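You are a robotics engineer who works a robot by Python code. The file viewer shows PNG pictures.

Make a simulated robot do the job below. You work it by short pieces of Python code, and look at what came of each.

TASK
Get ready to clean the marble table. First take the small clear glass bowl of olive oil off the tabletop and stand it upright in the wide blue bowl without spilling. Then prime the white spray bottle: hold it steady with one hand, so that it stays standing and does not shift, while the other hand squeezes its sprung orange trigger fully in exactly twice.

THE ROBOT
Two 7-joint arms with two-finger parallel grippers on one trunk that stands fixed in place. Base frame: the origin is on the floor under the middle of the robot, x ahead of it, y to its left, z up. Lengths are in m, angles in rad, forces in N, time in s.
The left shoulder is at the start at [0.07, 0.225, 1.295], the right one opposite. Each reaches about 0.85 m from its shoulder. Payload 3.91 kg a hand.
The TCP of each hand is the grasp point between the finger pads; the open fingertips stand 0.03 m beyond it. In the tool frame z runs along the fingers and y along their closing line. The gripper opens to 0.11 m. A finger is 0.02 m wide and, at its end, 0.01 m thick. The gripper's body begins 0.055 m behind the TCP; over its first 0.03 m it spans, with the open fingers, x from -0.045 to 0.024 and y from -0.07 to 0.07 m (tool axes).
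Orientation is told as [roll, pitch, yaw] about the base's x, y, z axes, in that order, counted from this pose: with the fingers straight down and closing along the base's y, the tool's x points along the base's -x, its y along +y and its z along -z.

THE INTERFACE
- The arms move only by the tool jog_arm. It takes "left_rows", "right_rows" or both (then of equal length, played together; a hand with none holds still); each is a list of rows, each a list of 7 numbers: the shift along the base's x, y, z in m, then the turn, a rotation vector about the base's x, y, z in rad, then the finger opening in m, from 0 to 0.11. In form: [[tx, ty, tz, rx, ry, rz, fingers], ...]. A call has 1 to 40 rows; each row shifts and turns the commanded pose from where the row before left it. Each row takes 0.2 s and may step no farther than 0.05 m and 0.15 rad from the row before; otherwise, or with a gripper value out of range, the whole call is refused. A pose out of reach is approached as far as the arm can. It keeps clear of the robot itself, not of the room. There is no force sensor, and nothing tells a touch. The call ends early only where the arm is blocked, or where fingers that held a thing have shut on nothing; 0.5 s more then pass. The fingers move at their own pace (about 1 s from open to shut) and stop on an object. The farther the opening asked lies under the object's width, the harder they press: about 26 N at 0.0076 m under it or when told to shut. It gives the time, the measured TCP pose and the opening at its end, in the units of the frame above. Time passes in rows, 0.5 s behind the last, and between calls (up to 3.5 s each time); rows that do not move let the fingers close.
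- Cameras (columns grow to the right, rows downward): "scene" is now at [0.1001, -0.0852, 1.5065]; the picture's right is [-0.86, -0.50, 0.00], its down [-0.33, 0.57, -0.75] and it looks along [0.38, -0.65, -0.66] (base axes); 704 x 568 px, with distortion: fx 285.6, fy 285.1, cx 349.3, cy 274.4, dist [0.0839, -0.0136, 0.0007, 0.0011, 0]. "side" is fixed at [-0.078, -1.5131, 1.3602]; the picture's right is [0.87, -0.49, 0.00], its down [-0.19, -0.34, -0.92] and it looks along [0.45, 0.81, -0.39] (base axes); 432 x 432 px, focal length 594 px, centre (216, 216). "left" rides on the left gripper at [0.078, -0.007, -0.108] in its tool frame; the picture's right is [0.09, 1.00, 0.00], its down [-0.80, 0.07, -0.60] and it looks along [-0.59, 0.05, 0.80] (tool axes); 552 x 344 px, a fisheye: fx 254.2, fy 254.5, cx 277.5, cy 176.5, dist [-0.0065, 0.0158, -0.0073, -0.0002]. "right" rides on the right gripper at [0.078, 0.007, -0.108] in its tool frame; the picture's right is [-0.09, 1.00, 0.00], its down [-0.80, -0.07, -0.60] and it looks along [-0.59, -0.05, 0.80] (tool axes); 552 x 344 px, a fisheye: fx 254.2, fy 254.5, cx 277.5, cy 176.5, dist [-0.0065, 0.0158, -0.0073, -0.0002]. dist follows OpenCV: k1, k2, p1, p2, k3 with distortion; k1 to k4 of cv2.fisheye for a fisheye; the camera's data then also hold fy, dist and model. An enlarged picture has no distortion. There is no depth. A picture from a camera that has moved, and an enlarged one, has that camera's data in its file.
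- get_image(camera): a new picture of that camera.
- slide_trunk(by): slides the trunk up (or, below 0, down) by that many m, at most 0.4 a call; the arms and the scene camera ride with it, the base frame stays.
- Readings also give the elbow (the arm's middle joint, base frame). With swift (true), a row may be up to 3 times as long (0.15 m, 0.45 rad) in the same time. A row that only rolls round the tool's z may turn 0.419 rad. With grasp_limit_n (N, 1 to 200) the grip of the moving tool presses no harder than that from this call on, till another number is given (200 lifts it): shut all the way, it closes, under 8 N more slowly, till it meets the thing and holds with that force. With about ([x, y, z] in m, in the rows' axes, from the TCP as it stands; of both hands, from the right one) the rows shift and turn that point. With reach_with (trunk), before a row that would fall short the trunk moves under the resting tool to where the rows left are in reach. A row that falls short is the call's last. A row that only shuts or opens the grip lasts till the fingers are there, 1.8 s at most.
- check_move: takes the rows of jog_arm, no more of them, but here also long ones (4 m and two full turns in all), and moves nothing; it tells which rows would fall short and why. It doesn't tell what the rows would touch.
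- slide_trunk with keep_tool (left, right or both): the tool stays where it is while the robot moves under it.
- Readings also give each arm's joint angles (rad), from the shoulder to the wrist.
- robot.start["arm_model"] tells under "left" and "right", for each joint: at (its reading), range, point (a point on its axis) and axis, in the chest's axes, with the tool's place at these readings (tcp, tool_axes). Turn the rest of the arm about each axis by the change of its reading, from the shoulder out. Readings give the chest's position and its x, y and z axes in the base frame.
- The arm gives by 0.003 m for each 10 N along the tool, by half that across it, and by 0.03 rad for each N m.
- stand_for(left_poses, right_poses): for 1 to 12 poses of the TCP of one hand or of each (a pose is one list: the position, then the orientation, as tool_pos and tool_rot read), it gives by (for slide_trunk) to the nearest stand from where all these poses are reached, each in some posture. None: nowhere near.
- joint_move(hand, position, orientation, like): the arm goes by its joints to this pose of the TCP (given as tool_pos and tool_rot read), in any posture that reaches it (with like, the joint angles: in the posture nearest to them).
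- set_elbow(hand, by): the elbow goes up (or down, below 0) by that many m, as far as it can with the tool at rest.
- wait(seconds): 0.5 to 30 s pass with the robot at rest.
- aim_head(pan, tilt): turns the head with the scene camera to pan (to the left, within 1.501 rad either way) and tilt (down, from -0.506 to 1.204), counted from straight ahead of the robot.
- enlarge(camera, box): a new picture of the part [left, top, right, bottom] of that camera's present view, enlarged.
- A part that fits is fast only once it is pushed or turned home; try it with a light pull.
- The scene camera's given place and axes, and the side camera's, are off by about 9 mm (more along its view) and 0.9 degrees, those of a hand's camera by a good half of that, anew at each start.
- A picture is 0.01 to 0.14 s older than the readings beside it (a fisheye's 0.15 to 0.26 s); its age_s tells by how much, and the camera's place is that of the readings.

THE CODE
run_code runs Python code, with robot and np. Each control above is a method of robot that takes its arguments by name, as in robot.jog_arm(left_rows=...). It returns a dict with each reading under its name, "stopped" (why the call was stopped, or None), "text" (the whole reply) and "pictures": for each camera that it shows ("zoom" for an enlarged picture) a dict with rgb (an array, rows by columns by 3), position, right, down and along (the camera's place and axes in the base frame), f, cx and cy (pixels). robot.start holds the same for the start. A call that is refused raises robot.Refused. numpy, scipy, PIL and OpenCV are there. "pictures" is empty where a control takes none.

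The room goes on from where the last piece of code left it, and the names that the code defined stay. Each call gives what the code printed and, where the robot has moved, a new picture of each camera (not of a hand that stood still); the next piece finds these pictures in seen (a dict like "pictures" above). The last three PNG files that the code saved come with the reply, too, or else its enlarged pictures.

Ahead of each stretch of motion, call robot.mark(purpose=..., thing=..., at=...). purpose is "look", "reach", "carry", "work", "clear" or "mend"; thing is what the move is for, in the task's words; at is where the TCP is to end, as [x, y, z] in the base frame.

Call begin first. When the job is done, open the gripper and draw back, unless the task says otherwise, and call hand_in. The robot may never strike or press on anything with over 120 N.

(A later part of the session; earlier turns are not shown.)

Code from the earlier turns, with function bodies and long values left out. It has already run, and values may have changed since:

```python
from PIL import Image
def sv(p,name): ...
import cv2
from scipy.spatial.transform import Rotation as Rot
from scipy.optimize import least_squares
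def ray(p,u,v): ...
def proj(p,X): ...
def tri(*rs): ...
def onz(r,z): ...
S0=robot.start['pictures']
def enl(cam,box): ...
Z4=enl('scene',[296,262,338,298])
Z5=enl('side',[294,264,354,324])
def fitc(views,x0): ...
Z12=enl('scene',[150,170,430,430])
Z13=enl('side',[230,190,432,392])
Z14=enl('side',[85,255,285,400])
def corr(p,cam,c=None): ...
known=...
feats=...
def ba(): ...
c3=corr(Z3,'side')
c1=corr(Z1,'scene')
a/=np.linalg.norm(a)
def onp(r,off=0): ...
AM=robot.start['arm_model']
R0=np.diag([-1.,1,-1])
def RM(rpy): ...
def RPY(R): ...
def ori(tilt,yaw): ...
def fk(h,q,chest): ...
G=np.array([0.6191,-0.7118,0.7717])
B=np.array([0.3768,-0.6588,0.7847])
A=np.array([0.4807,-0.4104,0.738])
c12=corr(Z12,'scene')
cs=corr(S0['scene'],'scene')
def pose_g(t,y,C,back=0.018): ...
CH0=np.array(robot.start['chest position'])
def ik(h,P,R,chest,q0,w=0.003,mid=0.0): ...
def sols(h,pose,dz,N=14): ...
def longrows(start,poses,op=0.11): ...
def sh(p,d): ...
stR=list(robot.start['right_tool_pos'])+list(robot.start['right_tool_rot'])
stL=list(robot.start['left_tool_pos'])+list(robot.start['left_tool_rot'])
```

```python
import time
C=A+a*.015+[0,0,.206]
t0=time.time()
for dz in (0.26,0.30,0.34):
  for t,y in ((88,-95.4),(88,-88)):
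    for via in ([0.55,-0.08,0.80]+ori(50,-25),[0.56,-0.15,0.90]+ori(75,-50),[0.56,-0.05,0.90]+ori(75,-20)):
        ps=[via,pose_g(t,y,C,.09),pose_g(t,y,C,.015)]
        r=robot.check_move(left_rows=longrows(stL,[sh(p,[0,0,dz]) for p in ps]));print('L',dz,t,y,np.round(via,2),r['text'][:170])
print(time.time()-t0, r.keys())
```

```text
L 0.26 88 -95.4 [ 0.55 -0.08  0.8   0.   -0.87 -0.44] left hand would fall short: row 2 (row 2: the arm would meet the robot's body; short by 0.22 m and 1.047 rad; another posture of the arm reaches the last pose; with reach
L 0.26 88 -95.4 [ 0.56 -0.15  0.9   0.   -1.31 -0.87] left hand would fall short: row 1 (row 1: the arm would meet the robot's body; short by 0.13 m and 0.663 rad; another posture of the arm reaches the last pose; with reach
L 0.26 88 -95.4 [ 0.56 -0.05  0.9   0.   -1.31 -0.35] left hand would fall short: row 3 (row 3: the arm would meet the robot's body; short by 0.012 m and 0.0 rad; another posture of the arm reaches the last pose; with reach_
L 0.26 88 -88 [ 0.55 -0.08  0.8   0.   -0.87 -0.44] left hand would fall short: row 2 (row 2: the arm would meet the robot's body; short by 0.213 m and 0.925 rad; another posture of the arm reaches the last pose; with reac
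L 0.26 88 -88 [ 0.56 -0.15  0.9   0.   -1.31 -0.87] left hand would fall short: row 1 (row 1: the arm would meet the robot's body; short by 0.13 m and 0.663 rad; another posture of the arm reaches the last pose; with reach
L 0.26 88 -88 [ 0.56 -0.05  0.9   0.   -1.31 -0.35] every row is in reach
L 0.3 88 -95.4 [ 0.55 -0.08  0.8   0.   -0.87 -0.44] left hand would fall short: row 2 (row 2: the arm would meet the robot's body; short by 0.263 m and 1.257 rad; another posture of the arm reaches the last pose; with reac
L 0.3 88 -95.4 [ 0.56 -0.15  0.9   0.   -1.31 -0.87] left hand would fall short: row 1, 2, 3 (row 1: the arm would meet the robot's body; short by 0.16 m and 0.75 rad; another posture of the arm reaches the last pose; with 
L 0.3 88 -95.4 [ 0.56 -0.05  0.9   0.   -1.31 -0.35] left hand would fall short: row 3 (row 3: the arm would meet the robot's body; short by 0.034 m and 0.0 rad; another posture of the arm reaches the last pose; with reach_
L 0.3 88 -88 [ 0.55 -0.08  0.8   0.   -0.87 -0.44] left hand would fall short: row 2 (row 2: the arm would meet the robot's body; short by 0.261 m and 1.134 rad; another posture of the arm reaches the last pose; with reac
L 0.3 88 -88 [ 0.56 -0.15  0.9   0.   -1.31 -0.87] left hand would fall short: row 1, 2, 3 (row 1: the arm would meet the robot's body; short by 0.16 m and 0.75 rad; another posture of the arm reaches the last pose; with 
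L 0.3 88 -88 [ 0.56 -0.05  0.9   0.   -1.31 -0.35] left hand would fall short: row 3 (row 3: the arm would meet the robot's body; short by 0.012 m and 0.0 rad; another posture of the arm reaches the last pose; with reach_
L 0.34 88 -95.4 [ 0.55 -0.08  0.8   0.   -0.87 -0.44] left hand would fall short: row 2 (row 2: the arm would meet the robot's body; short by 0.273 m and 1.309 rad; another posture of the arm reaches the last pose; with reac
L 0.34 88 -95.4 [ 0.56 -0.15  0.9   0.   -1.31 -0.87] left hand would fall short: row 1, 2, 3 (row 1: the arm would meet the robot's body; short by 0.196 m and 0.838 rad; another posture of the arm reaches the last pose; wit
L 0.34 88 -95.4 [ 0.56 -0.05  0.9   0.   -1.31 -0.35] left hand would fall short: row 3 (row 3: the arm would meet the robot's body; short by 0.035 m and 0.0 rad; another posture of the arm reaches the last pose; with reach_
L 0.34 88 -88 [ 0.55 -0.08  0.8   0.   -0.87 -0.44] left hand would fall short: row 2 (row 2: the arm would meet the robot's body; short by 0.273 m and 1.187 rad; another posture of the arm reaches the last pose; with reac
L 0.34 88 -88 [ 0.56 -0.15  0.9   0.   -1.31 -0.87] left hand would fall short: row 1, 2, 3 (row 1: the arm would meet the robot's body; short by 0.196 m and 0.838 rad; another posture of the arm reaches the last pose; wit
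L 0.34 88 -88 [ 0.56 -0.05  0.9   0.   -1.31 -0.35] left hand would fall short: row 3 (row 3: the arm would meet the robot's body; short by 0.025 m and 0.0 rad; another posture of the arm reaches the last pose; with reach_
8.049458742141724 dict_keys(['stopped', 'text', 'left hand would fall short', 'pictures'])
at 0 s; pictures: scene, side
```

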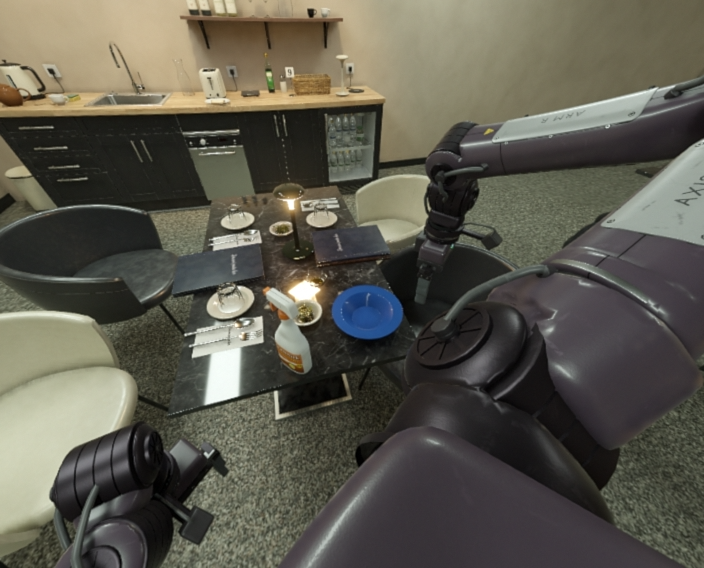

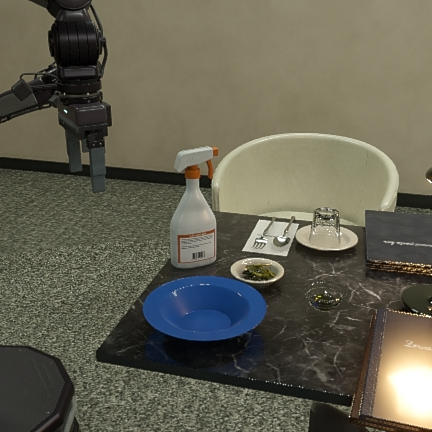

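```python
import re
def short(r):
    t=r['text']
    if 'every row' in t: return 'OK'
    return re.sub(r'; another.*|; with reach.*','',t.split('short: ',1)[1]).replace("the arm would meet the robot's body",'body').replace(' (1 is at the shoulder)','')
C2=A+a*.005+[0,0,.206]
for dz in (0.14,0.18,0.22,0.26,0.30):
  for t,y in ((89.9,-95.4),(80,-95.4),(89.9,-91)):
    for via in ([0.56,-0.05,0.90]+ori(75,-20),[0.58,-0.05,0.95]+ori(60,-50),[0.60,-0.0,0.88]+ori(45,-10)):
        ps=[via,pose_g(t,y,C,.09),pose_g(t,y,C,.015),pose_g(t,y,C2,.015)]
        r=robot.check_move(left_rows=longrows(stL,[sh(p,[0,0,dz]) for p in ps]));print('L',dz,t,y,np.round(via,2),short(r))
```

```text
L 0.14 89.9 -95.4 [ 0.56 -0.05  0.9   0.   -1.31 -0.35] row 3, 4 (row 3: body; short by 0.028 m and 0.0 rad; the last pose is in reach with the trunk moved by -0.2 m
L 0.14 89.9 -95.4 [ 0.58 -0.05  0.95  0.   -1.05 -0.87] row 1, 2, 3, 4 (row 1: body; short by 0.127 m and 0.663 rad; the last pose is in reach with the trunk moved by -0.2 m
L 0.14 89.9 -95.4 [ 0.6  -0.    0.88  0.   -0.79 -0.17] row 2, 3, 4 (row 2: body; short by 0.009 m and 0.052 rad; the last pose is in reach with the trunk moved by -0.2 m
L 0.14 80 -95.4 [ 0.56 -0.05  0.9   0.   -1.31 -0.35] row 3, 4 (row 3: body; short by 0.02 m and 0.0 rad; the last pose is in reach with the trunk moved by -0.15 m
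L 0.14 80 -95.4 [ 0.58 -0.05  0.95  0.   -1.05 -0.87] row 1, 2, 3, 4 (row 1: body; short by 0.127 m and 0.663 rad; the last pose is in reach with the trunk moved by -0.15 m
L 0.14 80 -95.4 [ 0.6  -0.    0.88  0.   -0.79 -0.17] row 2, 3, 4 (row 2: body; short by 0.009 m and 0.035 rad; the last pose is in reach with the trunk moved by -0.15 m
L 0.14 89.9 -91 [ 0.56 -0.05  0.9   0.   -1.31 -0.35] row 3, 4 (row 3: body; short by 0.016 m and 0.0 rad; the last pose is in reach with the trunk moved by -0.1 m
L 0.14 89.9 -91 [ 0.58 -0.05  0.95  0.   -1.05 -0.87] row 1, 2, 3, 4 (row 1: body; short by 0.127 m and 0.663 rad; the last pose is in reach with the trunk moved by -0.1 m
L 0.14 89.9 -91 [ 0.6  -0.    0.88  0.   -0.79 -0.17] row 3, 4 (row 3: body; short by 0.075 m and 0.0 rad; the last pose is in reach with the trunk moved by -0.1 m
L 0.18 89.9 -95.4 [ 0.56 -0.05  0.9   0.   -1.31 -0.35] row 3, 4 (row 3: body; short by 0.016 m and 0.0 rad; the last pose is in reach with the trunk moved by -0.15 m
L 0.18 89.9 -95.4 [ 0.58 -0.05  0.95  0.   -1.05 -0.87] row 1, 2, 3, 4 (row 1: body; short by 0.155 m and 0.75 rad; the last pose is in reach with the trunk moved by -0.15 m
L 0.18 89.9 -95.4 [ 0.6  -0.    0.88  0.   -0.79 -0.17] row 3, 4 (row 3: body; short by 0.074 m and 0.0 rad; the last pose is in reach with the trunk moved by -0.15 m
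L 0.18 80 -95.4 [ 0.56 -0.05  0.9   0.   -1.31 -0.35] row 3 (row 3: body; short by 0.012 m and 0.0 rad
L 0.18 80 -95.4 [ 0.58 -0.05  0.95  0.   -1.05 -0.87] row 1, 2, 3, 4 (row 1: body; short by 0.155 m and 0.75 rad
L 0.18 80 -95.4 [ 0.6  -0.    0.88  0.   -0.79 -0.17] row 2, 3 (row 2: body; short by 0.259 m and 1.187 rad
L 0.18 89.9 -91 [ 0.56 -0.05  0.9   0.   -1.31 -0.35] row 3 (row 3: body; short by 0.006 m and 0.0 rad
L 0.18 89.9 -91 [ 0.58 -0.05  0.95  0.   -1.05 -0.87] row 1, 2, 3, 4 (row 1: body; short by 0.155 m and 0.75 rad
L 0.18 89.9 -91 [ 0.6  -0.    0.88  0.   -0.79 -0.17] row 3 (row 3: body; short by 0.065 m and 0.0 rad
L 0.22 89.9 -95.4 [ 0.56 -0.05  0.9   0.   -1.31 -0.35] row 3 (row 3: body; short by 0.009 m and 0.0 rad
L 0.22 89.9 -95.4 [ 0.58 -0.05  0.95  0.   -1.05 -0.87] row 1, 2, 3, 4 (row 1: body; short by 0.214 m and 0.925 rad
L 0.22 89.9 -95.4 [ 0.6  -0.    0.88  0.   -0.79 -0.17] row 2, 3 (row 2: body; short by 0.288 m and 1.379 rad
L 0.22 80 -95.4 [ 0.56 -0.05  0.9   0.   -1.31 -0.35] row 3 (row 3: body; short by 0.013 m and 0.0 rad
L 0.22 80 -95.4 [ 0.58 -0.05  0.95  0.   -1.05 -0.87] row 1, 2, 3, 4 (row 1: body; short by 0.214 m and 0.925 rad
L 0.22 80 -95.4 [ 0.6  -0.    0.88  0.   -0.79 -0.17] row 2 (row 2: body; short by 0.292 m and 1.326 rad
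L 0.22 89.9 -91 [ 0.56 -0.05  0.9   0.   -1.31 -0.35] OK
L 0.22 89.9 -91 [ 0.58 -0.05  0.95  0.   -1.05 -0.87] row 1, 2, 3, 4 (row 1: body; short by 0.214 m and 0.925 rad
L 0.22 89.9 -91 [ 0.6  -0.    0.88  0.   -0.79 -0.17] row 2 (row 2: body; short by 0.282 m and 1.292 rad
L 0.26 89.9 -95.4 [ 0.56 -0.05  0.9   0.   -1.31 -0.35] row 3 (row 3: body; short by 0.014 m and 0.0 rad
L 0.26 89.9 -95.4 [ 0.58 -0.05  0.95  0.   -1.05 -0.87] row 1, 2, 3, 4 (row 1: body; short by 0.249 m and 0.995 rad
L 0.26 89.9 -95.4 [ 0.6  -0.    0.88  0.   -0.79 -0.17] row 2 (row 2: body; short by 0.294 m and 1.414 rad
L 0.26 80 -95.4 [ 0.56 -0.05  0.9   0.   -1.31 -0.35] row 3 (row 3: body; short by 0.025 m and 0.0 rad
L 0.26 80 -95.4 [ 0.58 -0.05  0.95  0.   -1.05 -0.87] row 1, 2, 3, 4 (row 1: body; short by 0.249 m and 0.995 rad
L 0.26 80 -95.4 [ 0.6  -0.    0.88  0.   -0.79 -0.17] row 2, 3 (row 2: body; short by 0.298 m and 1.361 rad
L 0.26 89.9 -91 [ 0.56 -0.05  0.9   0.   -1.31 -0.35] OK
L 0.26 89.9 -91 [ 0.58 -0.05  0.95  0.   -1.05 -0.87] row 1, 2, 3, 4 (row 1: body; short by 0.249 m and 0.995 rad
L 0.26 89.9 -91 [ 0.6  -0.    0.88  0.   -0.79 -0.17] row 2 (row 2: body; short by 0.292 m and 1.344 rad
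L 0.3 89.9 -95.4 [ 0.56 -0.05  0.9   0.   -1.31 -0.35] row 3 (row 3: body; short by 0.019 m and 0.0 rad
L 0.3 89.9 -95.4 [ 0.58 -0.05  0.95  0.   -1.05 -0.87] row 1, 2, 3, 4 (row 1: body; short by 0.296 m and 1.082 rad
L 0.3 89.9 -95.4 [ 0.6  -0.    0.88  0.   -0.79 -0.17] row 2, 3, 4 (row 2: body; short by 0.298 m and 1.431 rad
L 0.3 80 -95.4 [ 0.56 -0.05  0.9   0.   -1.31 -0.35] row 3 (row 3: body; short by 0.025 m and 0.0 rad
L 0.3 80 -95.4 [ 0.58 -0.05  0.95  0.   -1.05 -0.87] row 1, 2, 3, 4 (row 1: body; short by 0.296 m and 1.082 rad
L 0.3 80 -95.4 [ 0.6  -0.    0.88  0.   -0.79 -0.17] row 2, 3, 4 (row 2: body; short by 0.302 m and 1.379 rad
L 0.3 89.9 -91 [ 0.56 -0.05  0.9   0.   -1.31 -0.35] row 3 (row 3: body; short by 0.014 m and 0.0 rad
L 0.3 89.9 -91 [ 0.58 -0.05  0.95  0.   -1.05 -0.87] row 1, 2, 3, 4 (row 1: body; short by 0.296 m and 1.082 rad
L 0.3 89.9 -91 [ 0.6  -0.    0.88  0.   -0.79 -0.17] row 2, 3, 4 (row 2: body; short by 0.296 m and 1.361 rad
at 0 s; pictures: scene, side
```

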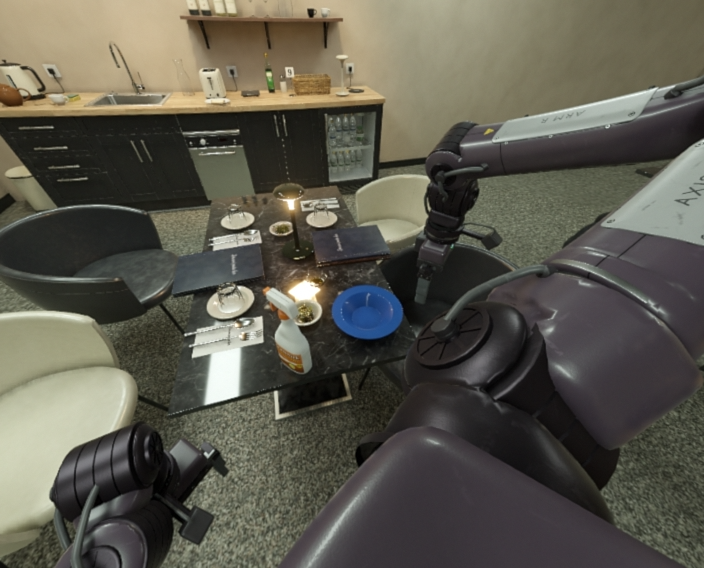

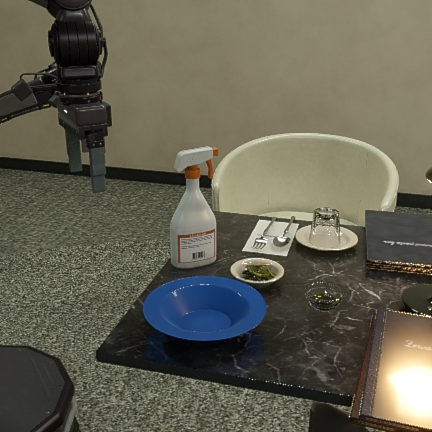

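```python
Gc=G-[0,0,.005];Bc=B-[0,0,.012];H=A+[0,0,.070]
for dz in (0.22,0.24):
  for t,y in ((40,-35),(38,-35),(42,-35),(40,-25)):
    ps=[pose_g(t,y,Gc,.1),pose_g(t,y,Gc,.012),pose_g(t,y,Gc+[0,0,.075]),pose_g(t,y,Bc+[0,0,.07]),pose_g(t,y,Bc),pose_g(t,y,Bc,.10),pose_g(80,-5.4,H,.11),pose_g(80,-5.4,H,.012)]
    r=robot.check_move(right_rows=longrows(stR,[sh(p,[0,0,dz]) for p in ps]));print(dz,t,y,short(r))
  for th in (65,75,88):
    ps=[pose_g(40,-35,Gc,.1),pose_g(40,-35,Gc,.012),pose_g(40,-35,Bc),pose_g(40,-35,Bc,.10),pose_g(th,-5.4,H,.105),pose_g(th,-5.4,H,.012)]
    r=robot.check_move(right_rows=longrows(stR,[sh(p,[0,0,dz]) for p in ps]));print(dz,'hold tilt',th,short(r))
  for t,y in ((89,-91),(89,-88),(84,-88),(89,-85)):
    for via in ([0.56,-0.05,0.90]+ori(75,-20),[0.54,-0.03,0.88]+ori(75,-20)):
        ps=[via,pose_g(t,y,C,.09),pose_g(t,y,C,.015),pose_g(t,y,C,-0.03)]
        r=robot.check_move(left_rows=longrows(stL,[sh(p,[0,0,dz]) for p in ps]));print('L',dz,t,y,np.round(via,2),short(r))
```

```text
0.22 40 -35 OK
0.22 38 -35 OK
0.22 42 -35 OK
0.22 40 -25 OK
0.22 hold tilt 65 OK
0.22 hold tilt 75 OK
0.22 hold tilt 88 OK
L 0.22 89 -91 [ 0.56 -0.05  0.9   0.   -1.31 -0.35] row 4 (row 4: body; short by 0.045 m and 0.0 rad; no clear posture reaches the last pose from here
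L 0.22 89 -91 [ 0.54 -0.03  0.88  0.   -1.31 -0.35] row 4 (row 4: body; short by 0.041 m and 0.0 rad; no clear posture reaches the last pose from here
L 0.22 89 -88 [ 0.56 -0.05  0.9   0.   -1.31 -0.35] row 4 (row 4: body; short by 0.041 m and 0.0 rad; no clear posture reaches the last pose from here
L 0.22 89 -88 [ 0.54 -0.03  0.88  0.   -1.31 -0.35] row 4 (row 4: body; short by 0.037 m and 0.0 rad; no clear posture reaches the last pose from here
L 0.22 84 -88 [ 0.56 -0.05  0.9   0.   -1.31 -0.35] row 4 (row 4: body; short by 0.042 m and 0.0 rad; no clear posture reaches the last pose from here
L 0.22 84 -88 [ 0.54 -0.03  0.88  0.   -1.31 -0.35] row 4 (row 4: body; short by 0.036 m and 0.0 rad; no clear posture reaches the last pose from here
L 0.22 89 -85 [ 0.56 -0.05  0.9   0.   -1.31 -0.35] row 4 (row 4: body; short by 0.037 m and 0.0 rad; no clear posture reaches the last pose from here
L 0.22 89 -85 [ 0.54 -0.03  0.88  0.   -1.31 -0.35] row 4 (row 4: body; short by 0.033 m and 0.0 rad; no clear posture reaches the last pose from here
0.24 40 -35 OK
0.24 38 -35 OK
0.24 42 -35 OK
0.24 40 -25 OK
0.24 hold tilt 65 OK
0.24 hold tilt 75 OK
0.24 hold tilt 88 OK
L 0.24 89 -91 [ 0.56 -0.05  0.9   0.   -1.31 -0.35] row 4 (row 4: body; short by 0.045 m and 0.0 rad; no clear posture reaches the last pose from here
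L 0.24 89 -91 [ 0.54 -0.03  0.88  0.   -1.31 -0.35] row 4 (row 4: body; short by 0.039 m and 0.0 rad; no clear posture reaches the last pose from here
L 0.24 89 -88 [ 0.56 -0.05  0.9   0.   -1.31 -0.35] row 4 (row 4: body; short by 0.042 m and 0.0 rad; no clear posture reaches the last pose from here
L 0.24 89 -88 [ 0.54 -0.03  0.88  0.   -1.31 -0.35] row 4 (row 4: body; short by 0.034 m and 0.0 rad; no clear posture reaches the last pose from here
L 0.24 84 -88 [ 0.56 -0.05  0.9   0.   -1.31 -0.35] row 4 (row 4: body; short by 0.044 m and 0.0 rad; no clear posture reaches the last pose from here
L 0.24 84 -88 [ 0.54 -0.03  0.88  0.   -1.31 -0.35] row 4 (row 4: body; short by 0.036 m and 0.0 rad; no clear posture reaches the last pose from here
L 0.24 89 -85 [ 0.56 -0.05  0.9   0.   -1.31 -0.35] row 4 (row 4: body; short by 0.039 m and 0.0 rad; no clear posture reaches the last pose from here
L 0.24 89 -85 [ 0.54 -0.03  0.88  0.   -1.31 -0.35] row 4 (row 4: body; short by 0.032 m and 0.0 rad; no clear posture reaches the last pose from here
at 0 s; pictures: scene, side
```

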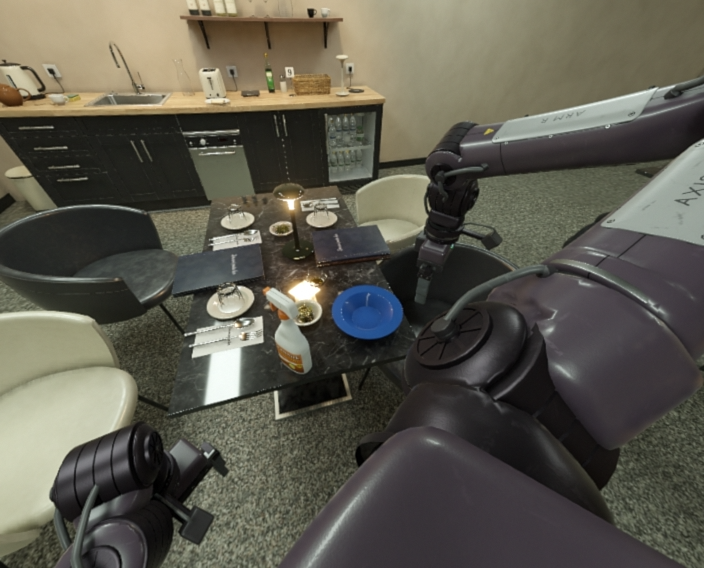

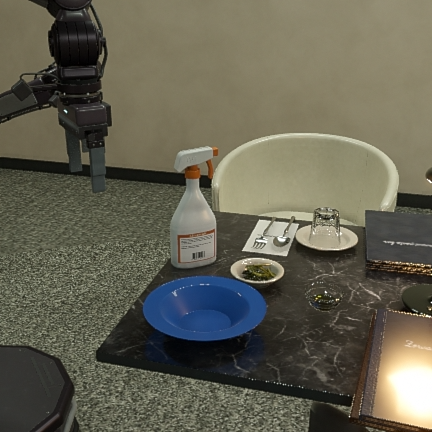

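```python
from scipy.interpolate import CubicSpline, PchipInterpolator
from scipy.spatial.transform import RotationSpline, Slerp
last=robot.start
CMD={'right':stR,'left':stL}
def path(start,poses,op,vmax=0.04,wmax=0.12,nmin=3,op0=None):
    ps=[start]+list(poses);P=np.array([p[:3] for p in ps]);Rs=Rot.from_matrix([RM(p[3:]) for p in ps])
    seg=np.maximum(np.linalg.norm(np.diff(P,axis=0),axis=1)/vmax,(Rs[1:]*Rs[:-1].inv()).magnitude()/wmax)+1e-6
    s=np.r_[0,np.cumsum(seg)]
    fp=PchipInterpolator(s,P);rv=(Rs*Rs[0].inv()).as_rotvec();fr=PchipInterpolator(s,rv)
    N=max(nmin,int(np.ceil(s[-1]))+2)
    while True:
        w=np.array([min(1,(i+.6)/2.6,(N-1-i+.6)/2.6) for i in range(N)]);u=np.clip(np.r_[0,np.cumsum(w)]/w.sum()*s[-1],0,s[-1])
        Pq=fp(u);Rq=Rot.from_rotvec(fr(u))*Rs[0]
        d=np.diff(Pq,axis=0);r=(Rq[1:]*Rq[:-1].inv()).as_rotvec()
        if np.linalg.norm(d,axis=1).max()<0.049 and np.linalg.norm(r,axis=1).max()<0.147: break
        N+=1
    ops=np.full(N,op) if op0 is None else np.linspace(op0,op,N+1)[1:]
    return [[float(x) for x in np.r_[d[i],r[i],ops[i]]] for i in range(N)]
def show(r,hs=('right','left')):
    global last; last=r
    print('stopped:',r['stopped'],'clock',r.get('clock'),'chest',r.get('chest position'))
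    for h in hs: print(h,r[h+'_tool_pos'],r[h+'_tool_rot'],r[h+'_opening'],r[h+'_joint angles'],r[h+'_elbow'])
def go(h,poses,op,extra={},**k):
    rows=path(CMD[h],poses,op,**k)
    c=robot.check_move(**{h+'_rows':rows})
    if 'every row' not in c['text']: print('NOT RUN',c['text']);return None
    r=robot.jog_arm(**{h+'_rows':rows},**extra);CMD[h]=list(poses[-1]);show(r,(h,))
    if r['stopped']: print(r['text'])
    return r
TG,YG=40,-35
pre=pose_g(TG,YG,Gc,.10)
robot.mark(purpose='reach',thing='small clear glass bowl of olive oil',at=[float(x) for x in pose_g(TG,YG,Gc)[:3]])
r=go('right',[sh(pre,[0,0,.23])],0.11)
print(pre)
```

```text
stopped: None clock 3.6 chest [0.0048, -0.0042, 1.2943]
right [0.565, -0.6728, 1.0742] [-0.003, -0.695, -0.609] 0.1102 [0.843, 1.342, -0.679, 1.182, -0.969, -0.408, 1.737] [0.14, -0.5144, 1.2556]
[np.float64(0.5664459215481636), np.float64(-0.6749312173505387), np.float64(0.8433044443118979), 0, np.float64(-0.6981317007977318), np.float64(-0.6108652381980153)]
at 4 s; pictures: scene, right, side
```

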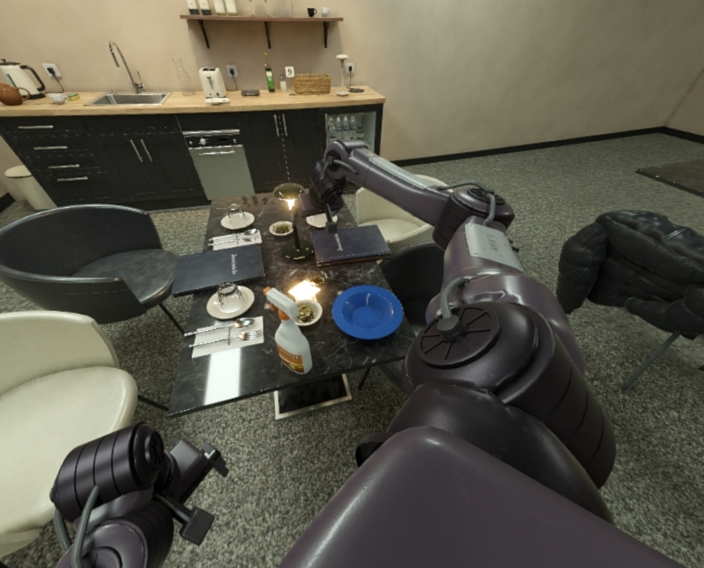

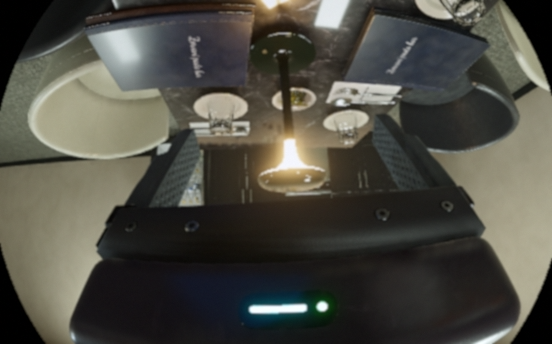

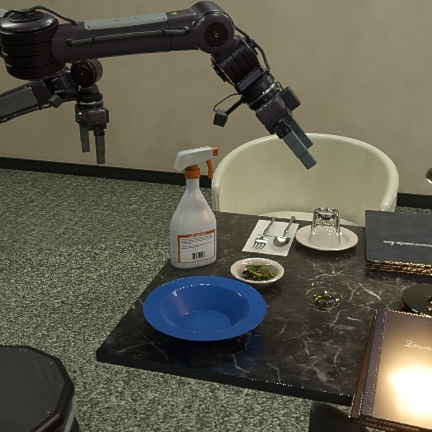

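```python
Z18=enl('side',[200,55,325,180]);c18=corr(Z18,'side')
Tp=np.array(last['right_tool_pos']);Rr=RM(last['right_tool_rot'])
def ontool(r,Tp,Rr,y=0):
    o,d=r;t=(y-(o-Tp)@Rr[:,1])/(d@Rr[:,1]);return Rr.T@(o+t*d-Tp), o+t*d-Tp
sd=corr(seen['side'],'side')
for uv in [(213,124),(225,126),(213,107)]: print(ontool(ray(sd,*uv),Tp,Rr))
print(proj(c18,[Tp+Rr@[0,-.063,.03],Tp+Rr@[0,.055,.03]]))
```

```text
(array([ 0.0996, -0.    , -0.1252]), array([-0.1283,  0.0899,  0.0324]))
(array([ 0.0848, -0.    , -0.1087]), array([-0.1103,  0.0773,  0.0292]))
(array([ 0.0796, -0.    , -0.149 ]), array([-0.1282,  0.0899,  0.0635]))
[[381.641  385.2547]
 [371.659  321.2892]]
at 4 s; pictures: 150_zoom.png
```

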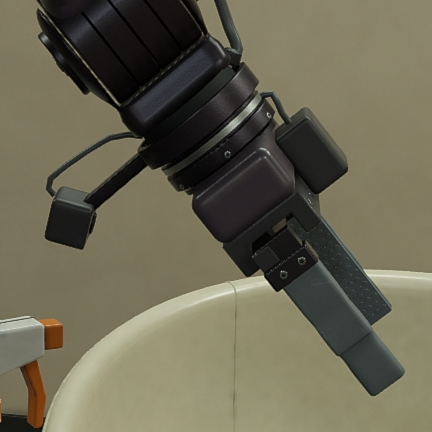

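```python
r=robot.slide_trunk(by=-0.23);show(r)
for h in CMD: CMD[h]=sh(CMD[h],[0,0,-.23])
Z19=enl('side',[265,235,365,335]);Z20=enl('right',[200,10,360,150])
Tp=np.array(last['right_tool_pos']);Rr=RM(last['right_tool_rot'])
print(proj(corr(Z19,'side'),[Tp+Rr@[0,-.063,.03],Tp+Rr@[0,.055,.03]]))
def circle(c,r,N=48):
    t=np.linspace(0,2*np.pi,N,endpoint=False);return np.array(c)+r*np.stack([np.cos(t),np.sin(t),0*t],1)
def over(p,cam,pts,name,s=1):
    im=np.ascontiguousarray(p['rgb']).astype(np.uint8).copy()
    if s!=1: im=cv2.resize(im,None,fx=s,fy=s,interpolation=cv2.INTER_CUBIC)
    for u,v in proj(corr(p,cam),pts)*s: cv2.circle(im,(int(round(u)),int(round(v))),1,(255,0,0),-1)
    Image.fromarray(im).save(name)
over(Z20,'right',circle(G,.0386),'o1.png');over(Z19,'side',np.r_[circle(G,.0386),[Tp+Rr@[0,-.063,.03],Tp+Rr@[0,.055,.03]]],'o2.png')
```

```text
stopped: None clock 7.0 chest [0.0039, -0.0029, 1.0654]
right [0.5642, -0.6731, 0.844] [-0.001, -0.695, -0.609] 0.1102 [0.874, 1.347, -0.726, 1.18, -0.963, -0.398, 1.745] [0.1437, -0.5148, 1.0231]
left [0.3718, -0.0572, 0.7152] [0.002, 0.002, 0.0] 0.1099 [0.195, -0.068, -0.836, 1.817, 0.236, -2.007, 0.62] [0.1395, 0.1881, 0.7755]
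[[163.4243 211.795 ]
 [154.4549  92.0104]]
at 7 s; pictures: scene, right, left, side, o1.png, o2.png
```

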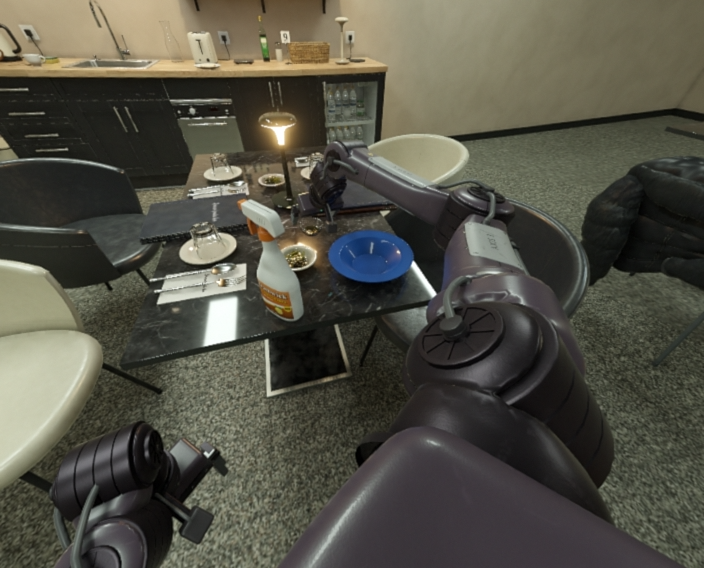

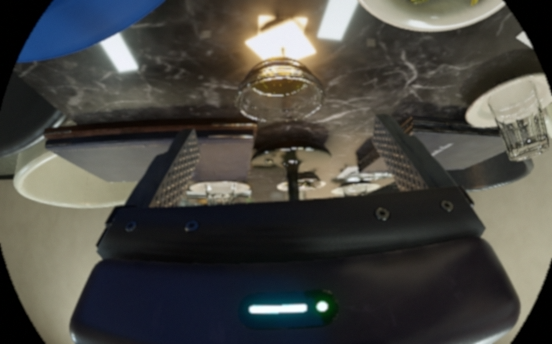

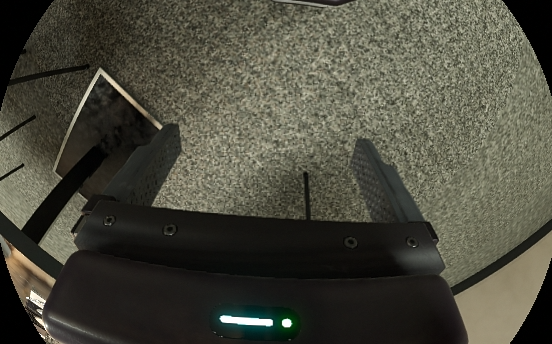

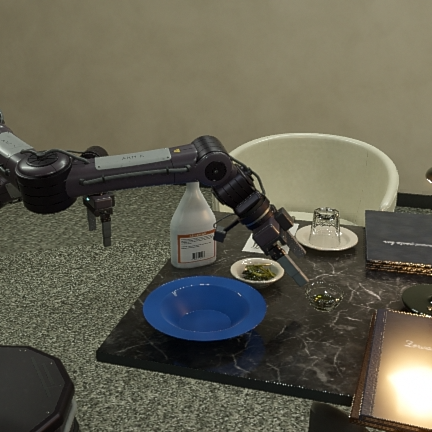

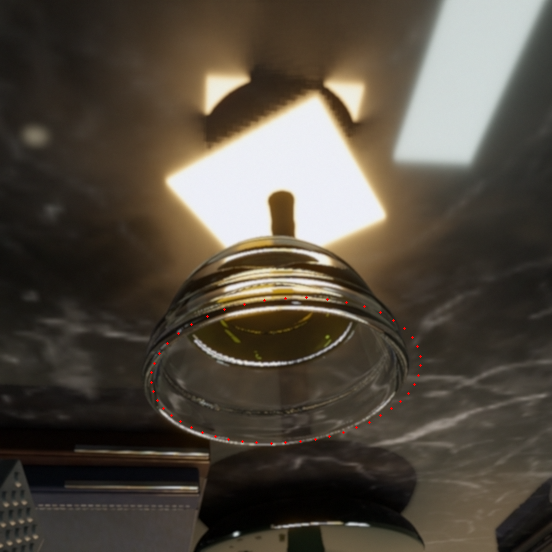

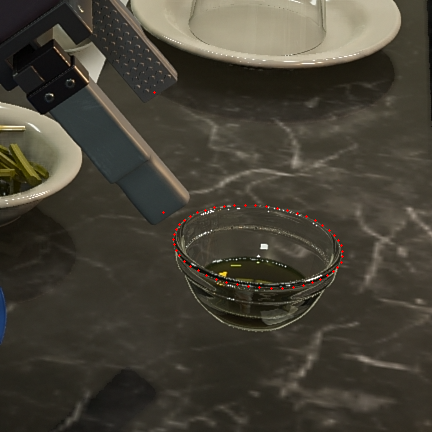

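```python
Tq=np.array([0.565,-0.6728,1.0742]);Rq=RM([-0.003,-0.695,-0.609])
known+= [(Z19,'side',Tp+Rr@[0,-.063,.03],(173,211),0.0012),(Z19,'side',Tp+Rr@[0,.055,.03],(161,92),0.0012),(Z18,'side',Tq+Rq@[0,-.063,.03],(389,384),0.0012)]
feats['glass'].append((Z20,'right',277,375))
Z21=enl('scene',[280,180,350,245]);over(Z21,'scene',np.r_[circle(G,.0386),[Tp+Rr@[.01,-.055,.03],Tp+Rr@[.01,.055,.03]]],'o1.png')
Z22=enl('scene',[230,190,300,250]);sv(Z22,'o2.png')
Z23=enl('scene',[140,220,330,380]);sv(Z23,'o3.png')
```

```text
at 7 s; pictures: o1.png, o2.png, o3.png
```

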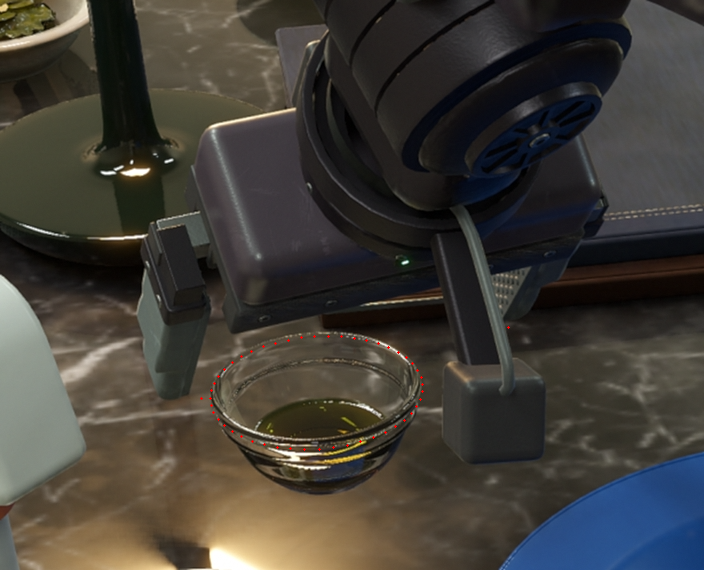

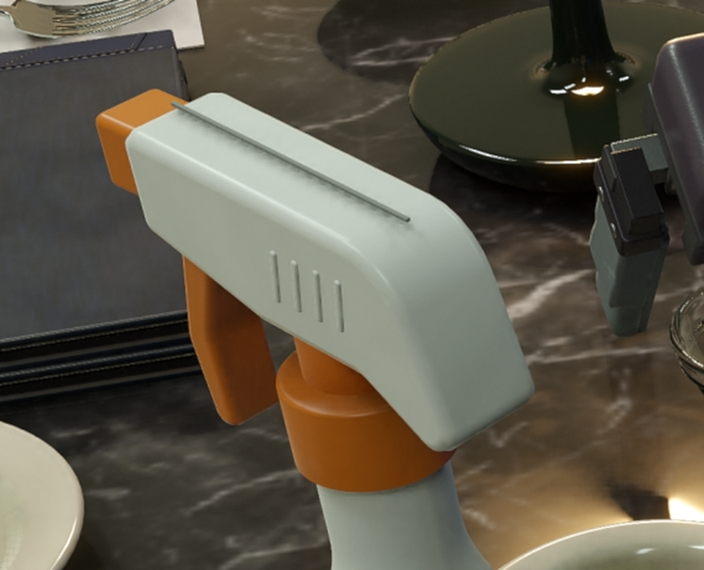

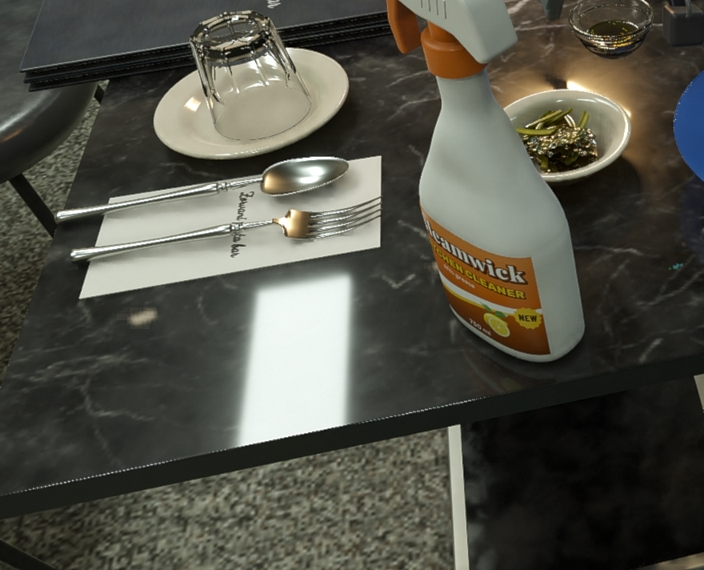

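```python
def offs(obs):
    rs=[]
    for p,cam,X,uv in obs:
        o,d=ray(corr(p,cam),*uv);rs.append((o-X,d))
    return tri(*rs)
dl,e=offs([(Z19,'side',Tp+Rr@[0,-.063,.03],(173,211)),(Z19,'side',Tp+Rr@[0,.055,.03],(161,92)),(Z21,'scene',Tp+Rr@[.01,.055,.03],(188,396))])
print(dl,e,'tool axes',Rr.T@dl)
print('G by hand cam',onz(ray(corr(Z20,'right'),277,375),G[2])-G)
print('G tri',tri(ray(corr(Z21,'scene'),315,390),ray(corr(Z19,'side'),258,247))[0]-G)
print(tri(ray(corr(Z22,'scene'),173,104),ray(c3,265,64)),tri(ray(corr(Z22,'scene'),409,219),ray(c3,115,89)))
print(Tp-np.array(CMD['right'][:3]))
# bowl profile from the side view
c5=corr(Z5,'side');D=(G-c5['position'])@c5['along'];print(D/c5['f'])
```

```text
[ 0.0049  0.0003 -0.001 ] [0.00041020596975637765, 0.0006950412381225184, 0.00040125378249987226] tool axes [-0.0023  0.0031  0.0033]
G by hand cam [-0.0051  0.001   0.    ]
G tri [ 0.0006 -0.0003 -0.0006]
(array([ 0.5207, -0.4142,  1.0116]), [0.0008862706274026323, 0.0008862706274025977]) (array([ 0.456 , -0.4086,  1.0084]), [0.000299057464329312, 0.000299057464329441])
[-0.0022  0.0018  0.0007]
0.0002773425562358793
at 7 s; pictures: none, as the robot has not moved
```

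```python
def sync(h): CMD[h]=list(last[h+'_tool_pos'])+list(CMD[h][3:])
sync('right')
Gr=G+[-0.0047,0.0002,0.0005]-[0,0,0.004]
gp=pose_g(TG,YG,Gr,.016)
robot.mark(purpose='reach',thing='small clear glass bowl of olive oil',at=[float(x) for x in gp[:3]])
r=go('right',[gp],0.098,vmax=0.02,op0=0.11)
Tp=np.array(last['right_tool_pos']);Rr=RM(last['right_tool_rot']);print(gp[:3])
Za=enl('side',[275,245,365,335]);Zb=enl('right',[180,70,390,220]);Zc=enl('scene',[280,190,350,255])
```

```text
stopped: None clock 8.6 chest [0.0044, -0.003, 1.0653]
right [0.6074, -0.7058, 0.7805] [-0.005, -0.698, -0.607] 0.0981 [0.981, 1.098, -0.782, 0.745, -0.792, -0.368, 1.44] [0.2018, -0.4862, 0.995]
[np.float64(0.6059753474477061), np.float64(-0.7057009947760862), np.float64(0.7804567110899037)]
at 9 s; pictures: scene, right, side, 160_zoom.png, 161_zoom.png, 162_zoom.png
```

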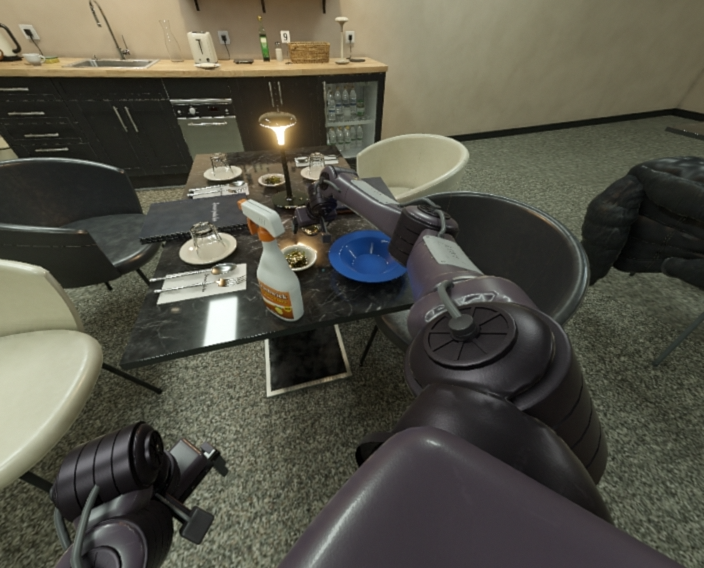

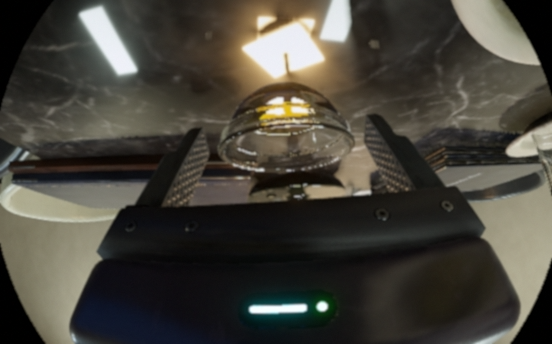

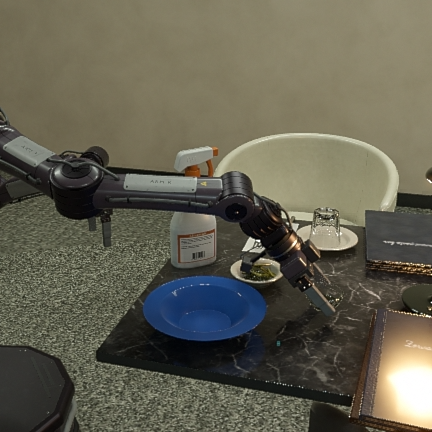

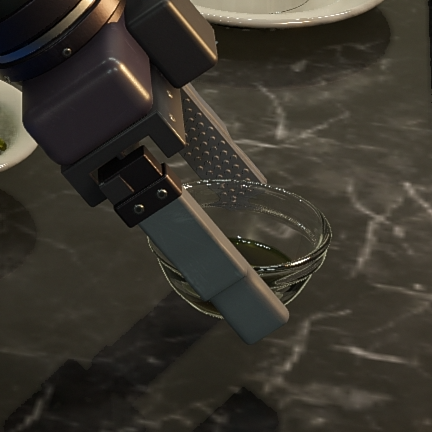

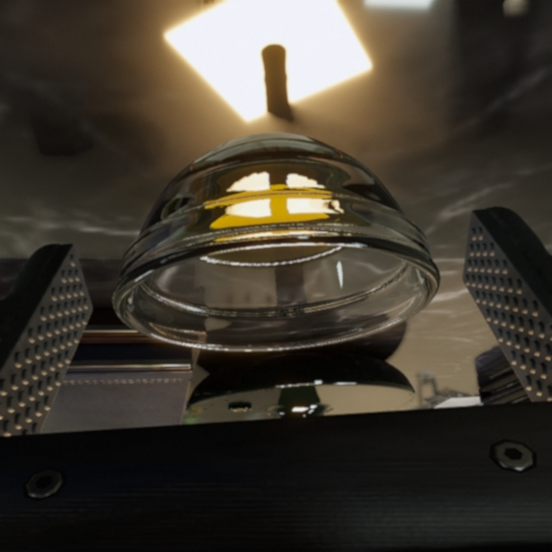

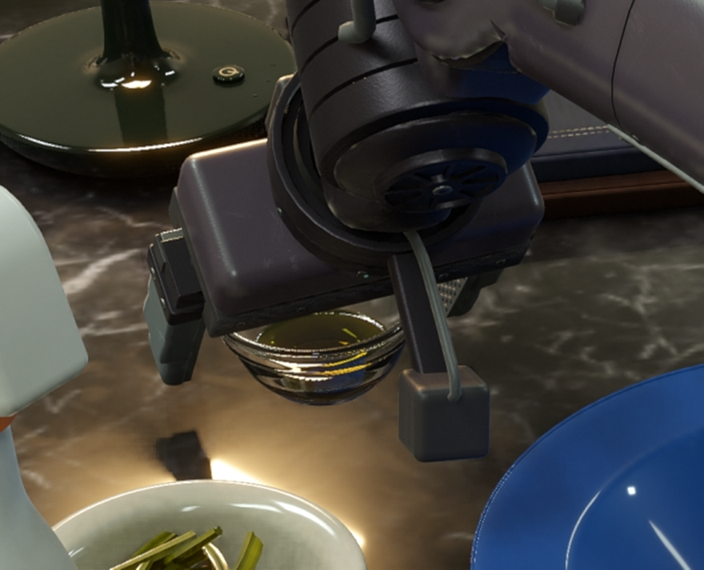

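```python
r=robot.jog_arm(right_rows=[[0,0,0,0,0,0,0.06]],grasp_limit_n=14);show(r,('right',))
Za=enl('side',[275,245,365,335]);Zb=enl('right',[180,70,390,220])
```

```text
stopped: None clock 10.8 chest [0.0044, -0.003, 1.0653]
right [0.6077, -0.7067, 0.7804] [-0.007, -0.695, -0.606] 0.074 [0.988, 1.094, -0.782, 0.735, -0.796, -0.368, 1.433] [0.2009, -0.4824, 0.9936]
at 11 s; pictures: scene, right, side, 165_zoom.png, 166_zoom.png
```

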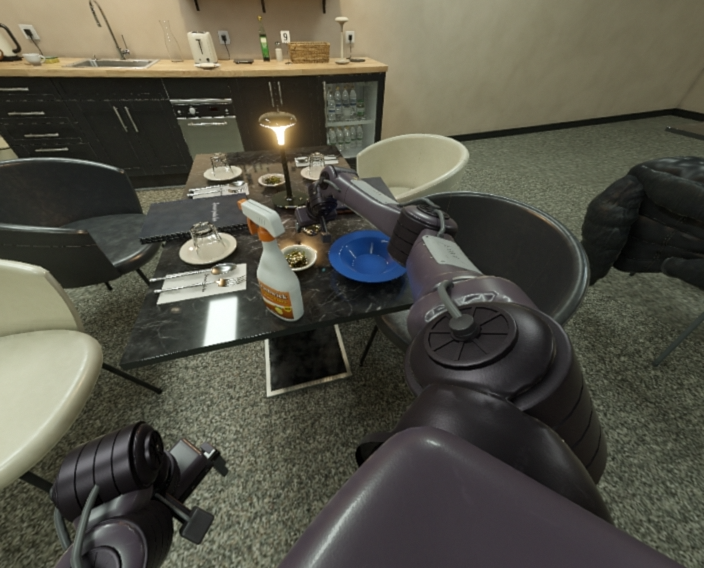

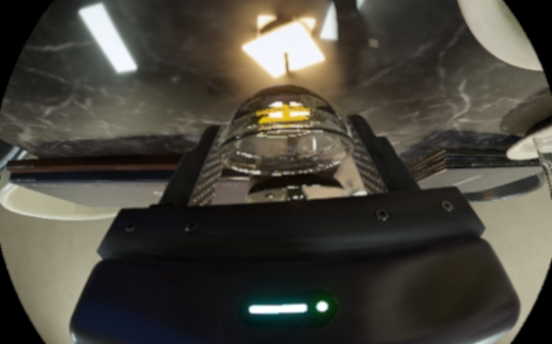

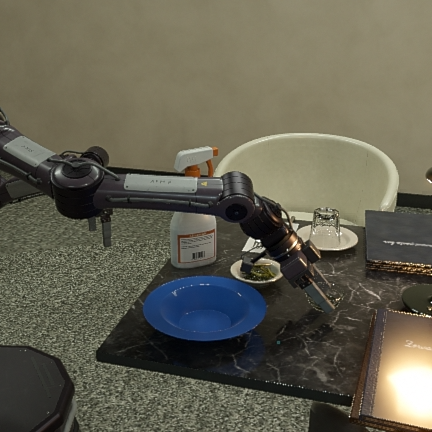

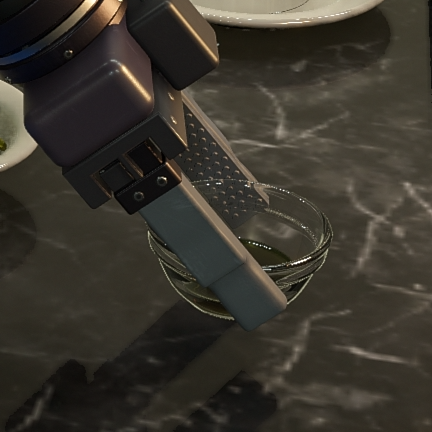

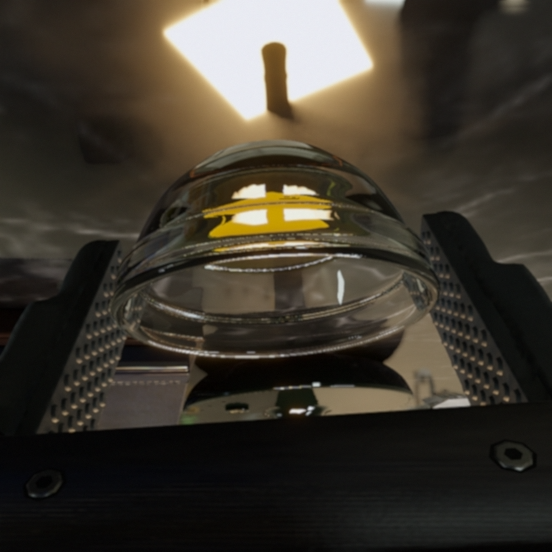

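```python
gT=np.array(last['right_tool_pos'])
robot.mark(purpose='carry',thing='small clear glass bowl of olive oil',at=[float(x) for x in gT+(B-G)*[1,1,0]+[0,0,.004]])
r=go('right',[sh(CMD['right'],[-0.004,0.001,0.025]),sh(CMD['right'],[-0.025,0.005,0.06])],0.06,vmax=0.014)
Za=enl('side',[260,215,350,305]);Zb=enl('right',[180,70,390,220])
Zc=enl('scene',[322,222,422,292])
```

```text
stopped: None clock 12.7 chest [0.0043, -0.0031, 1.0653]
right [0.5826, -0.7014, 0.839] [-0.007, -0.695, -0.606] 0.074 [0.969, 1.237, -0.716, 0.958, -0.949, -0.414, 1.56] [0.1704, -0.5019, 1.0131]
at 13 s; pictures: scene, right, side, 170_zoom.png, 171_zoom.png, 172_zoom.png
```

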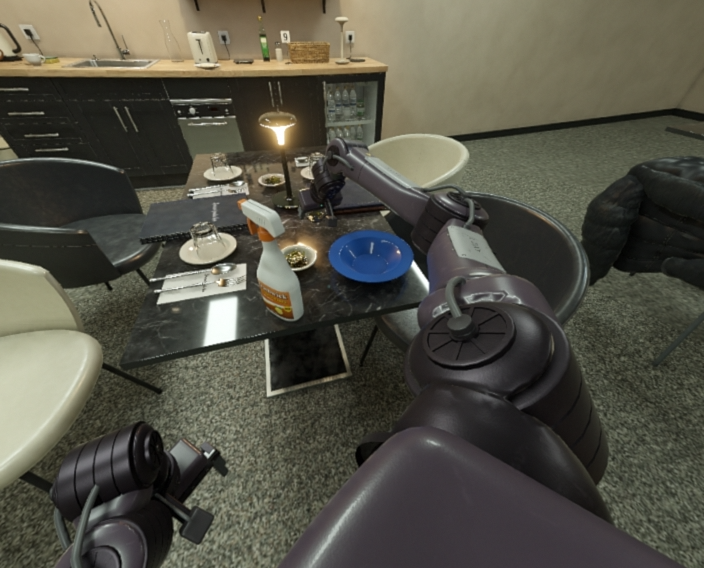

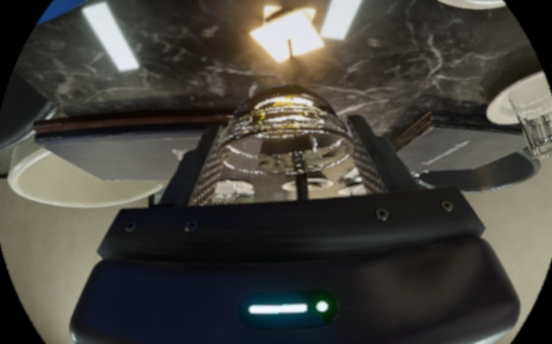

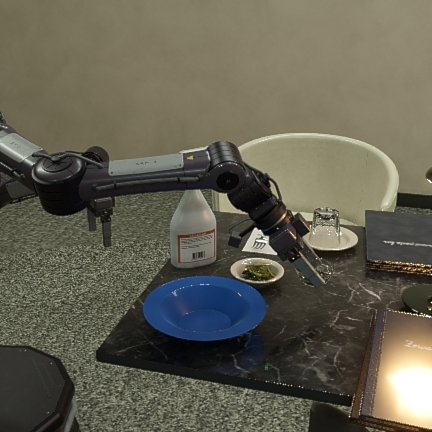

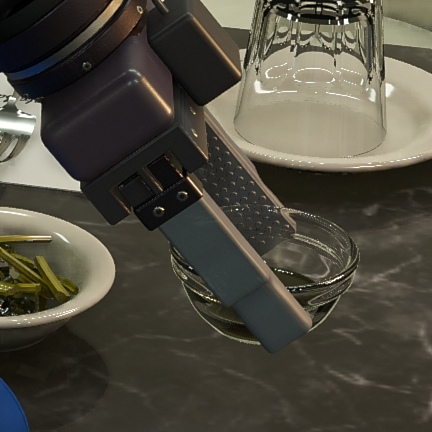

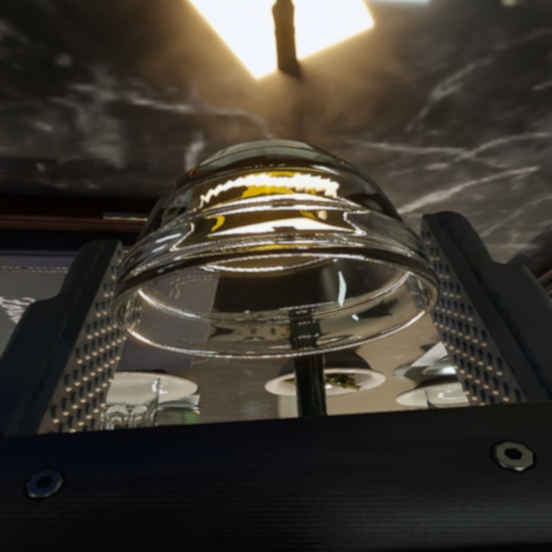

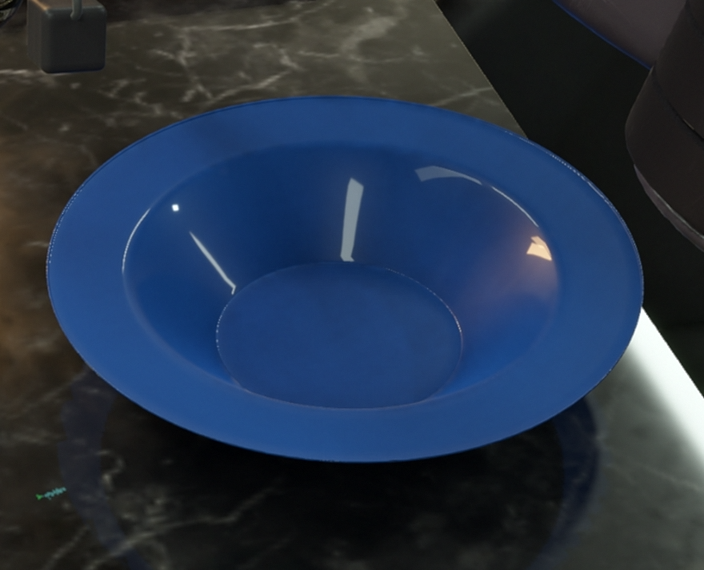

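```python
bb,e=fitc([(corr(Zc,'scene'),[(217,340),(462,341),(338,262),(235,293),(430,288)]),(c1,[(441,275),(561,278),(499,231),(503,322)]),(corr(Z14,'side'),[(258,177),(204,207),(315,205)])],[.377,-.659,.743,.05]);print(bb,e)
hold=gT-(G+[-0.0047,0.0002,0]);print('TCP from bowl rim centre',hold)
tgt=np.r_[B[:2]+hold[:2]+[-0.002,0],gT[2]+(bb[2]-0.738)];print(tgt)
o=CMD['right'][3:]
robot.mark(purpose='carry',thing='small clear glass bowl of olive oil',at=[float(x) for x in tgt])
r=go('right',[[0.52,-0.688,0.860]+o,[0.42,-0.666,0.858]+o,list(tgt+[0.008,-0.002,0.05])+o,list(tgt+[0,0,0.014])+o],0.06,vmax=0.02)
Za=enl('side',[140,235,270,365]);Zb=enl('right',[160,40,410,220])
```

```text
[ 0.3769 -0.6595  0.7457  0.049 ] 0.0011058916500169408
TCP from bowl rim centre [-0.0067  0.0049  0.0087]
[ 0.3681 -0.6539  0.7881]
stopped: None clock 16.9 chest [0.0026, -0.0034, 1.0661]
right [0.3688, -0.6543, 0.8011] [0.001, -0.7, -0.614] 0.074 [0.731, 2.054, -1.304, 1.873, -0.389, -0.178, 2.117] [-0.0119, -0.5004, 1.16]
at 17 s; pictures: scene, right, side, 176_zoom.png, 177_zoom.png
```

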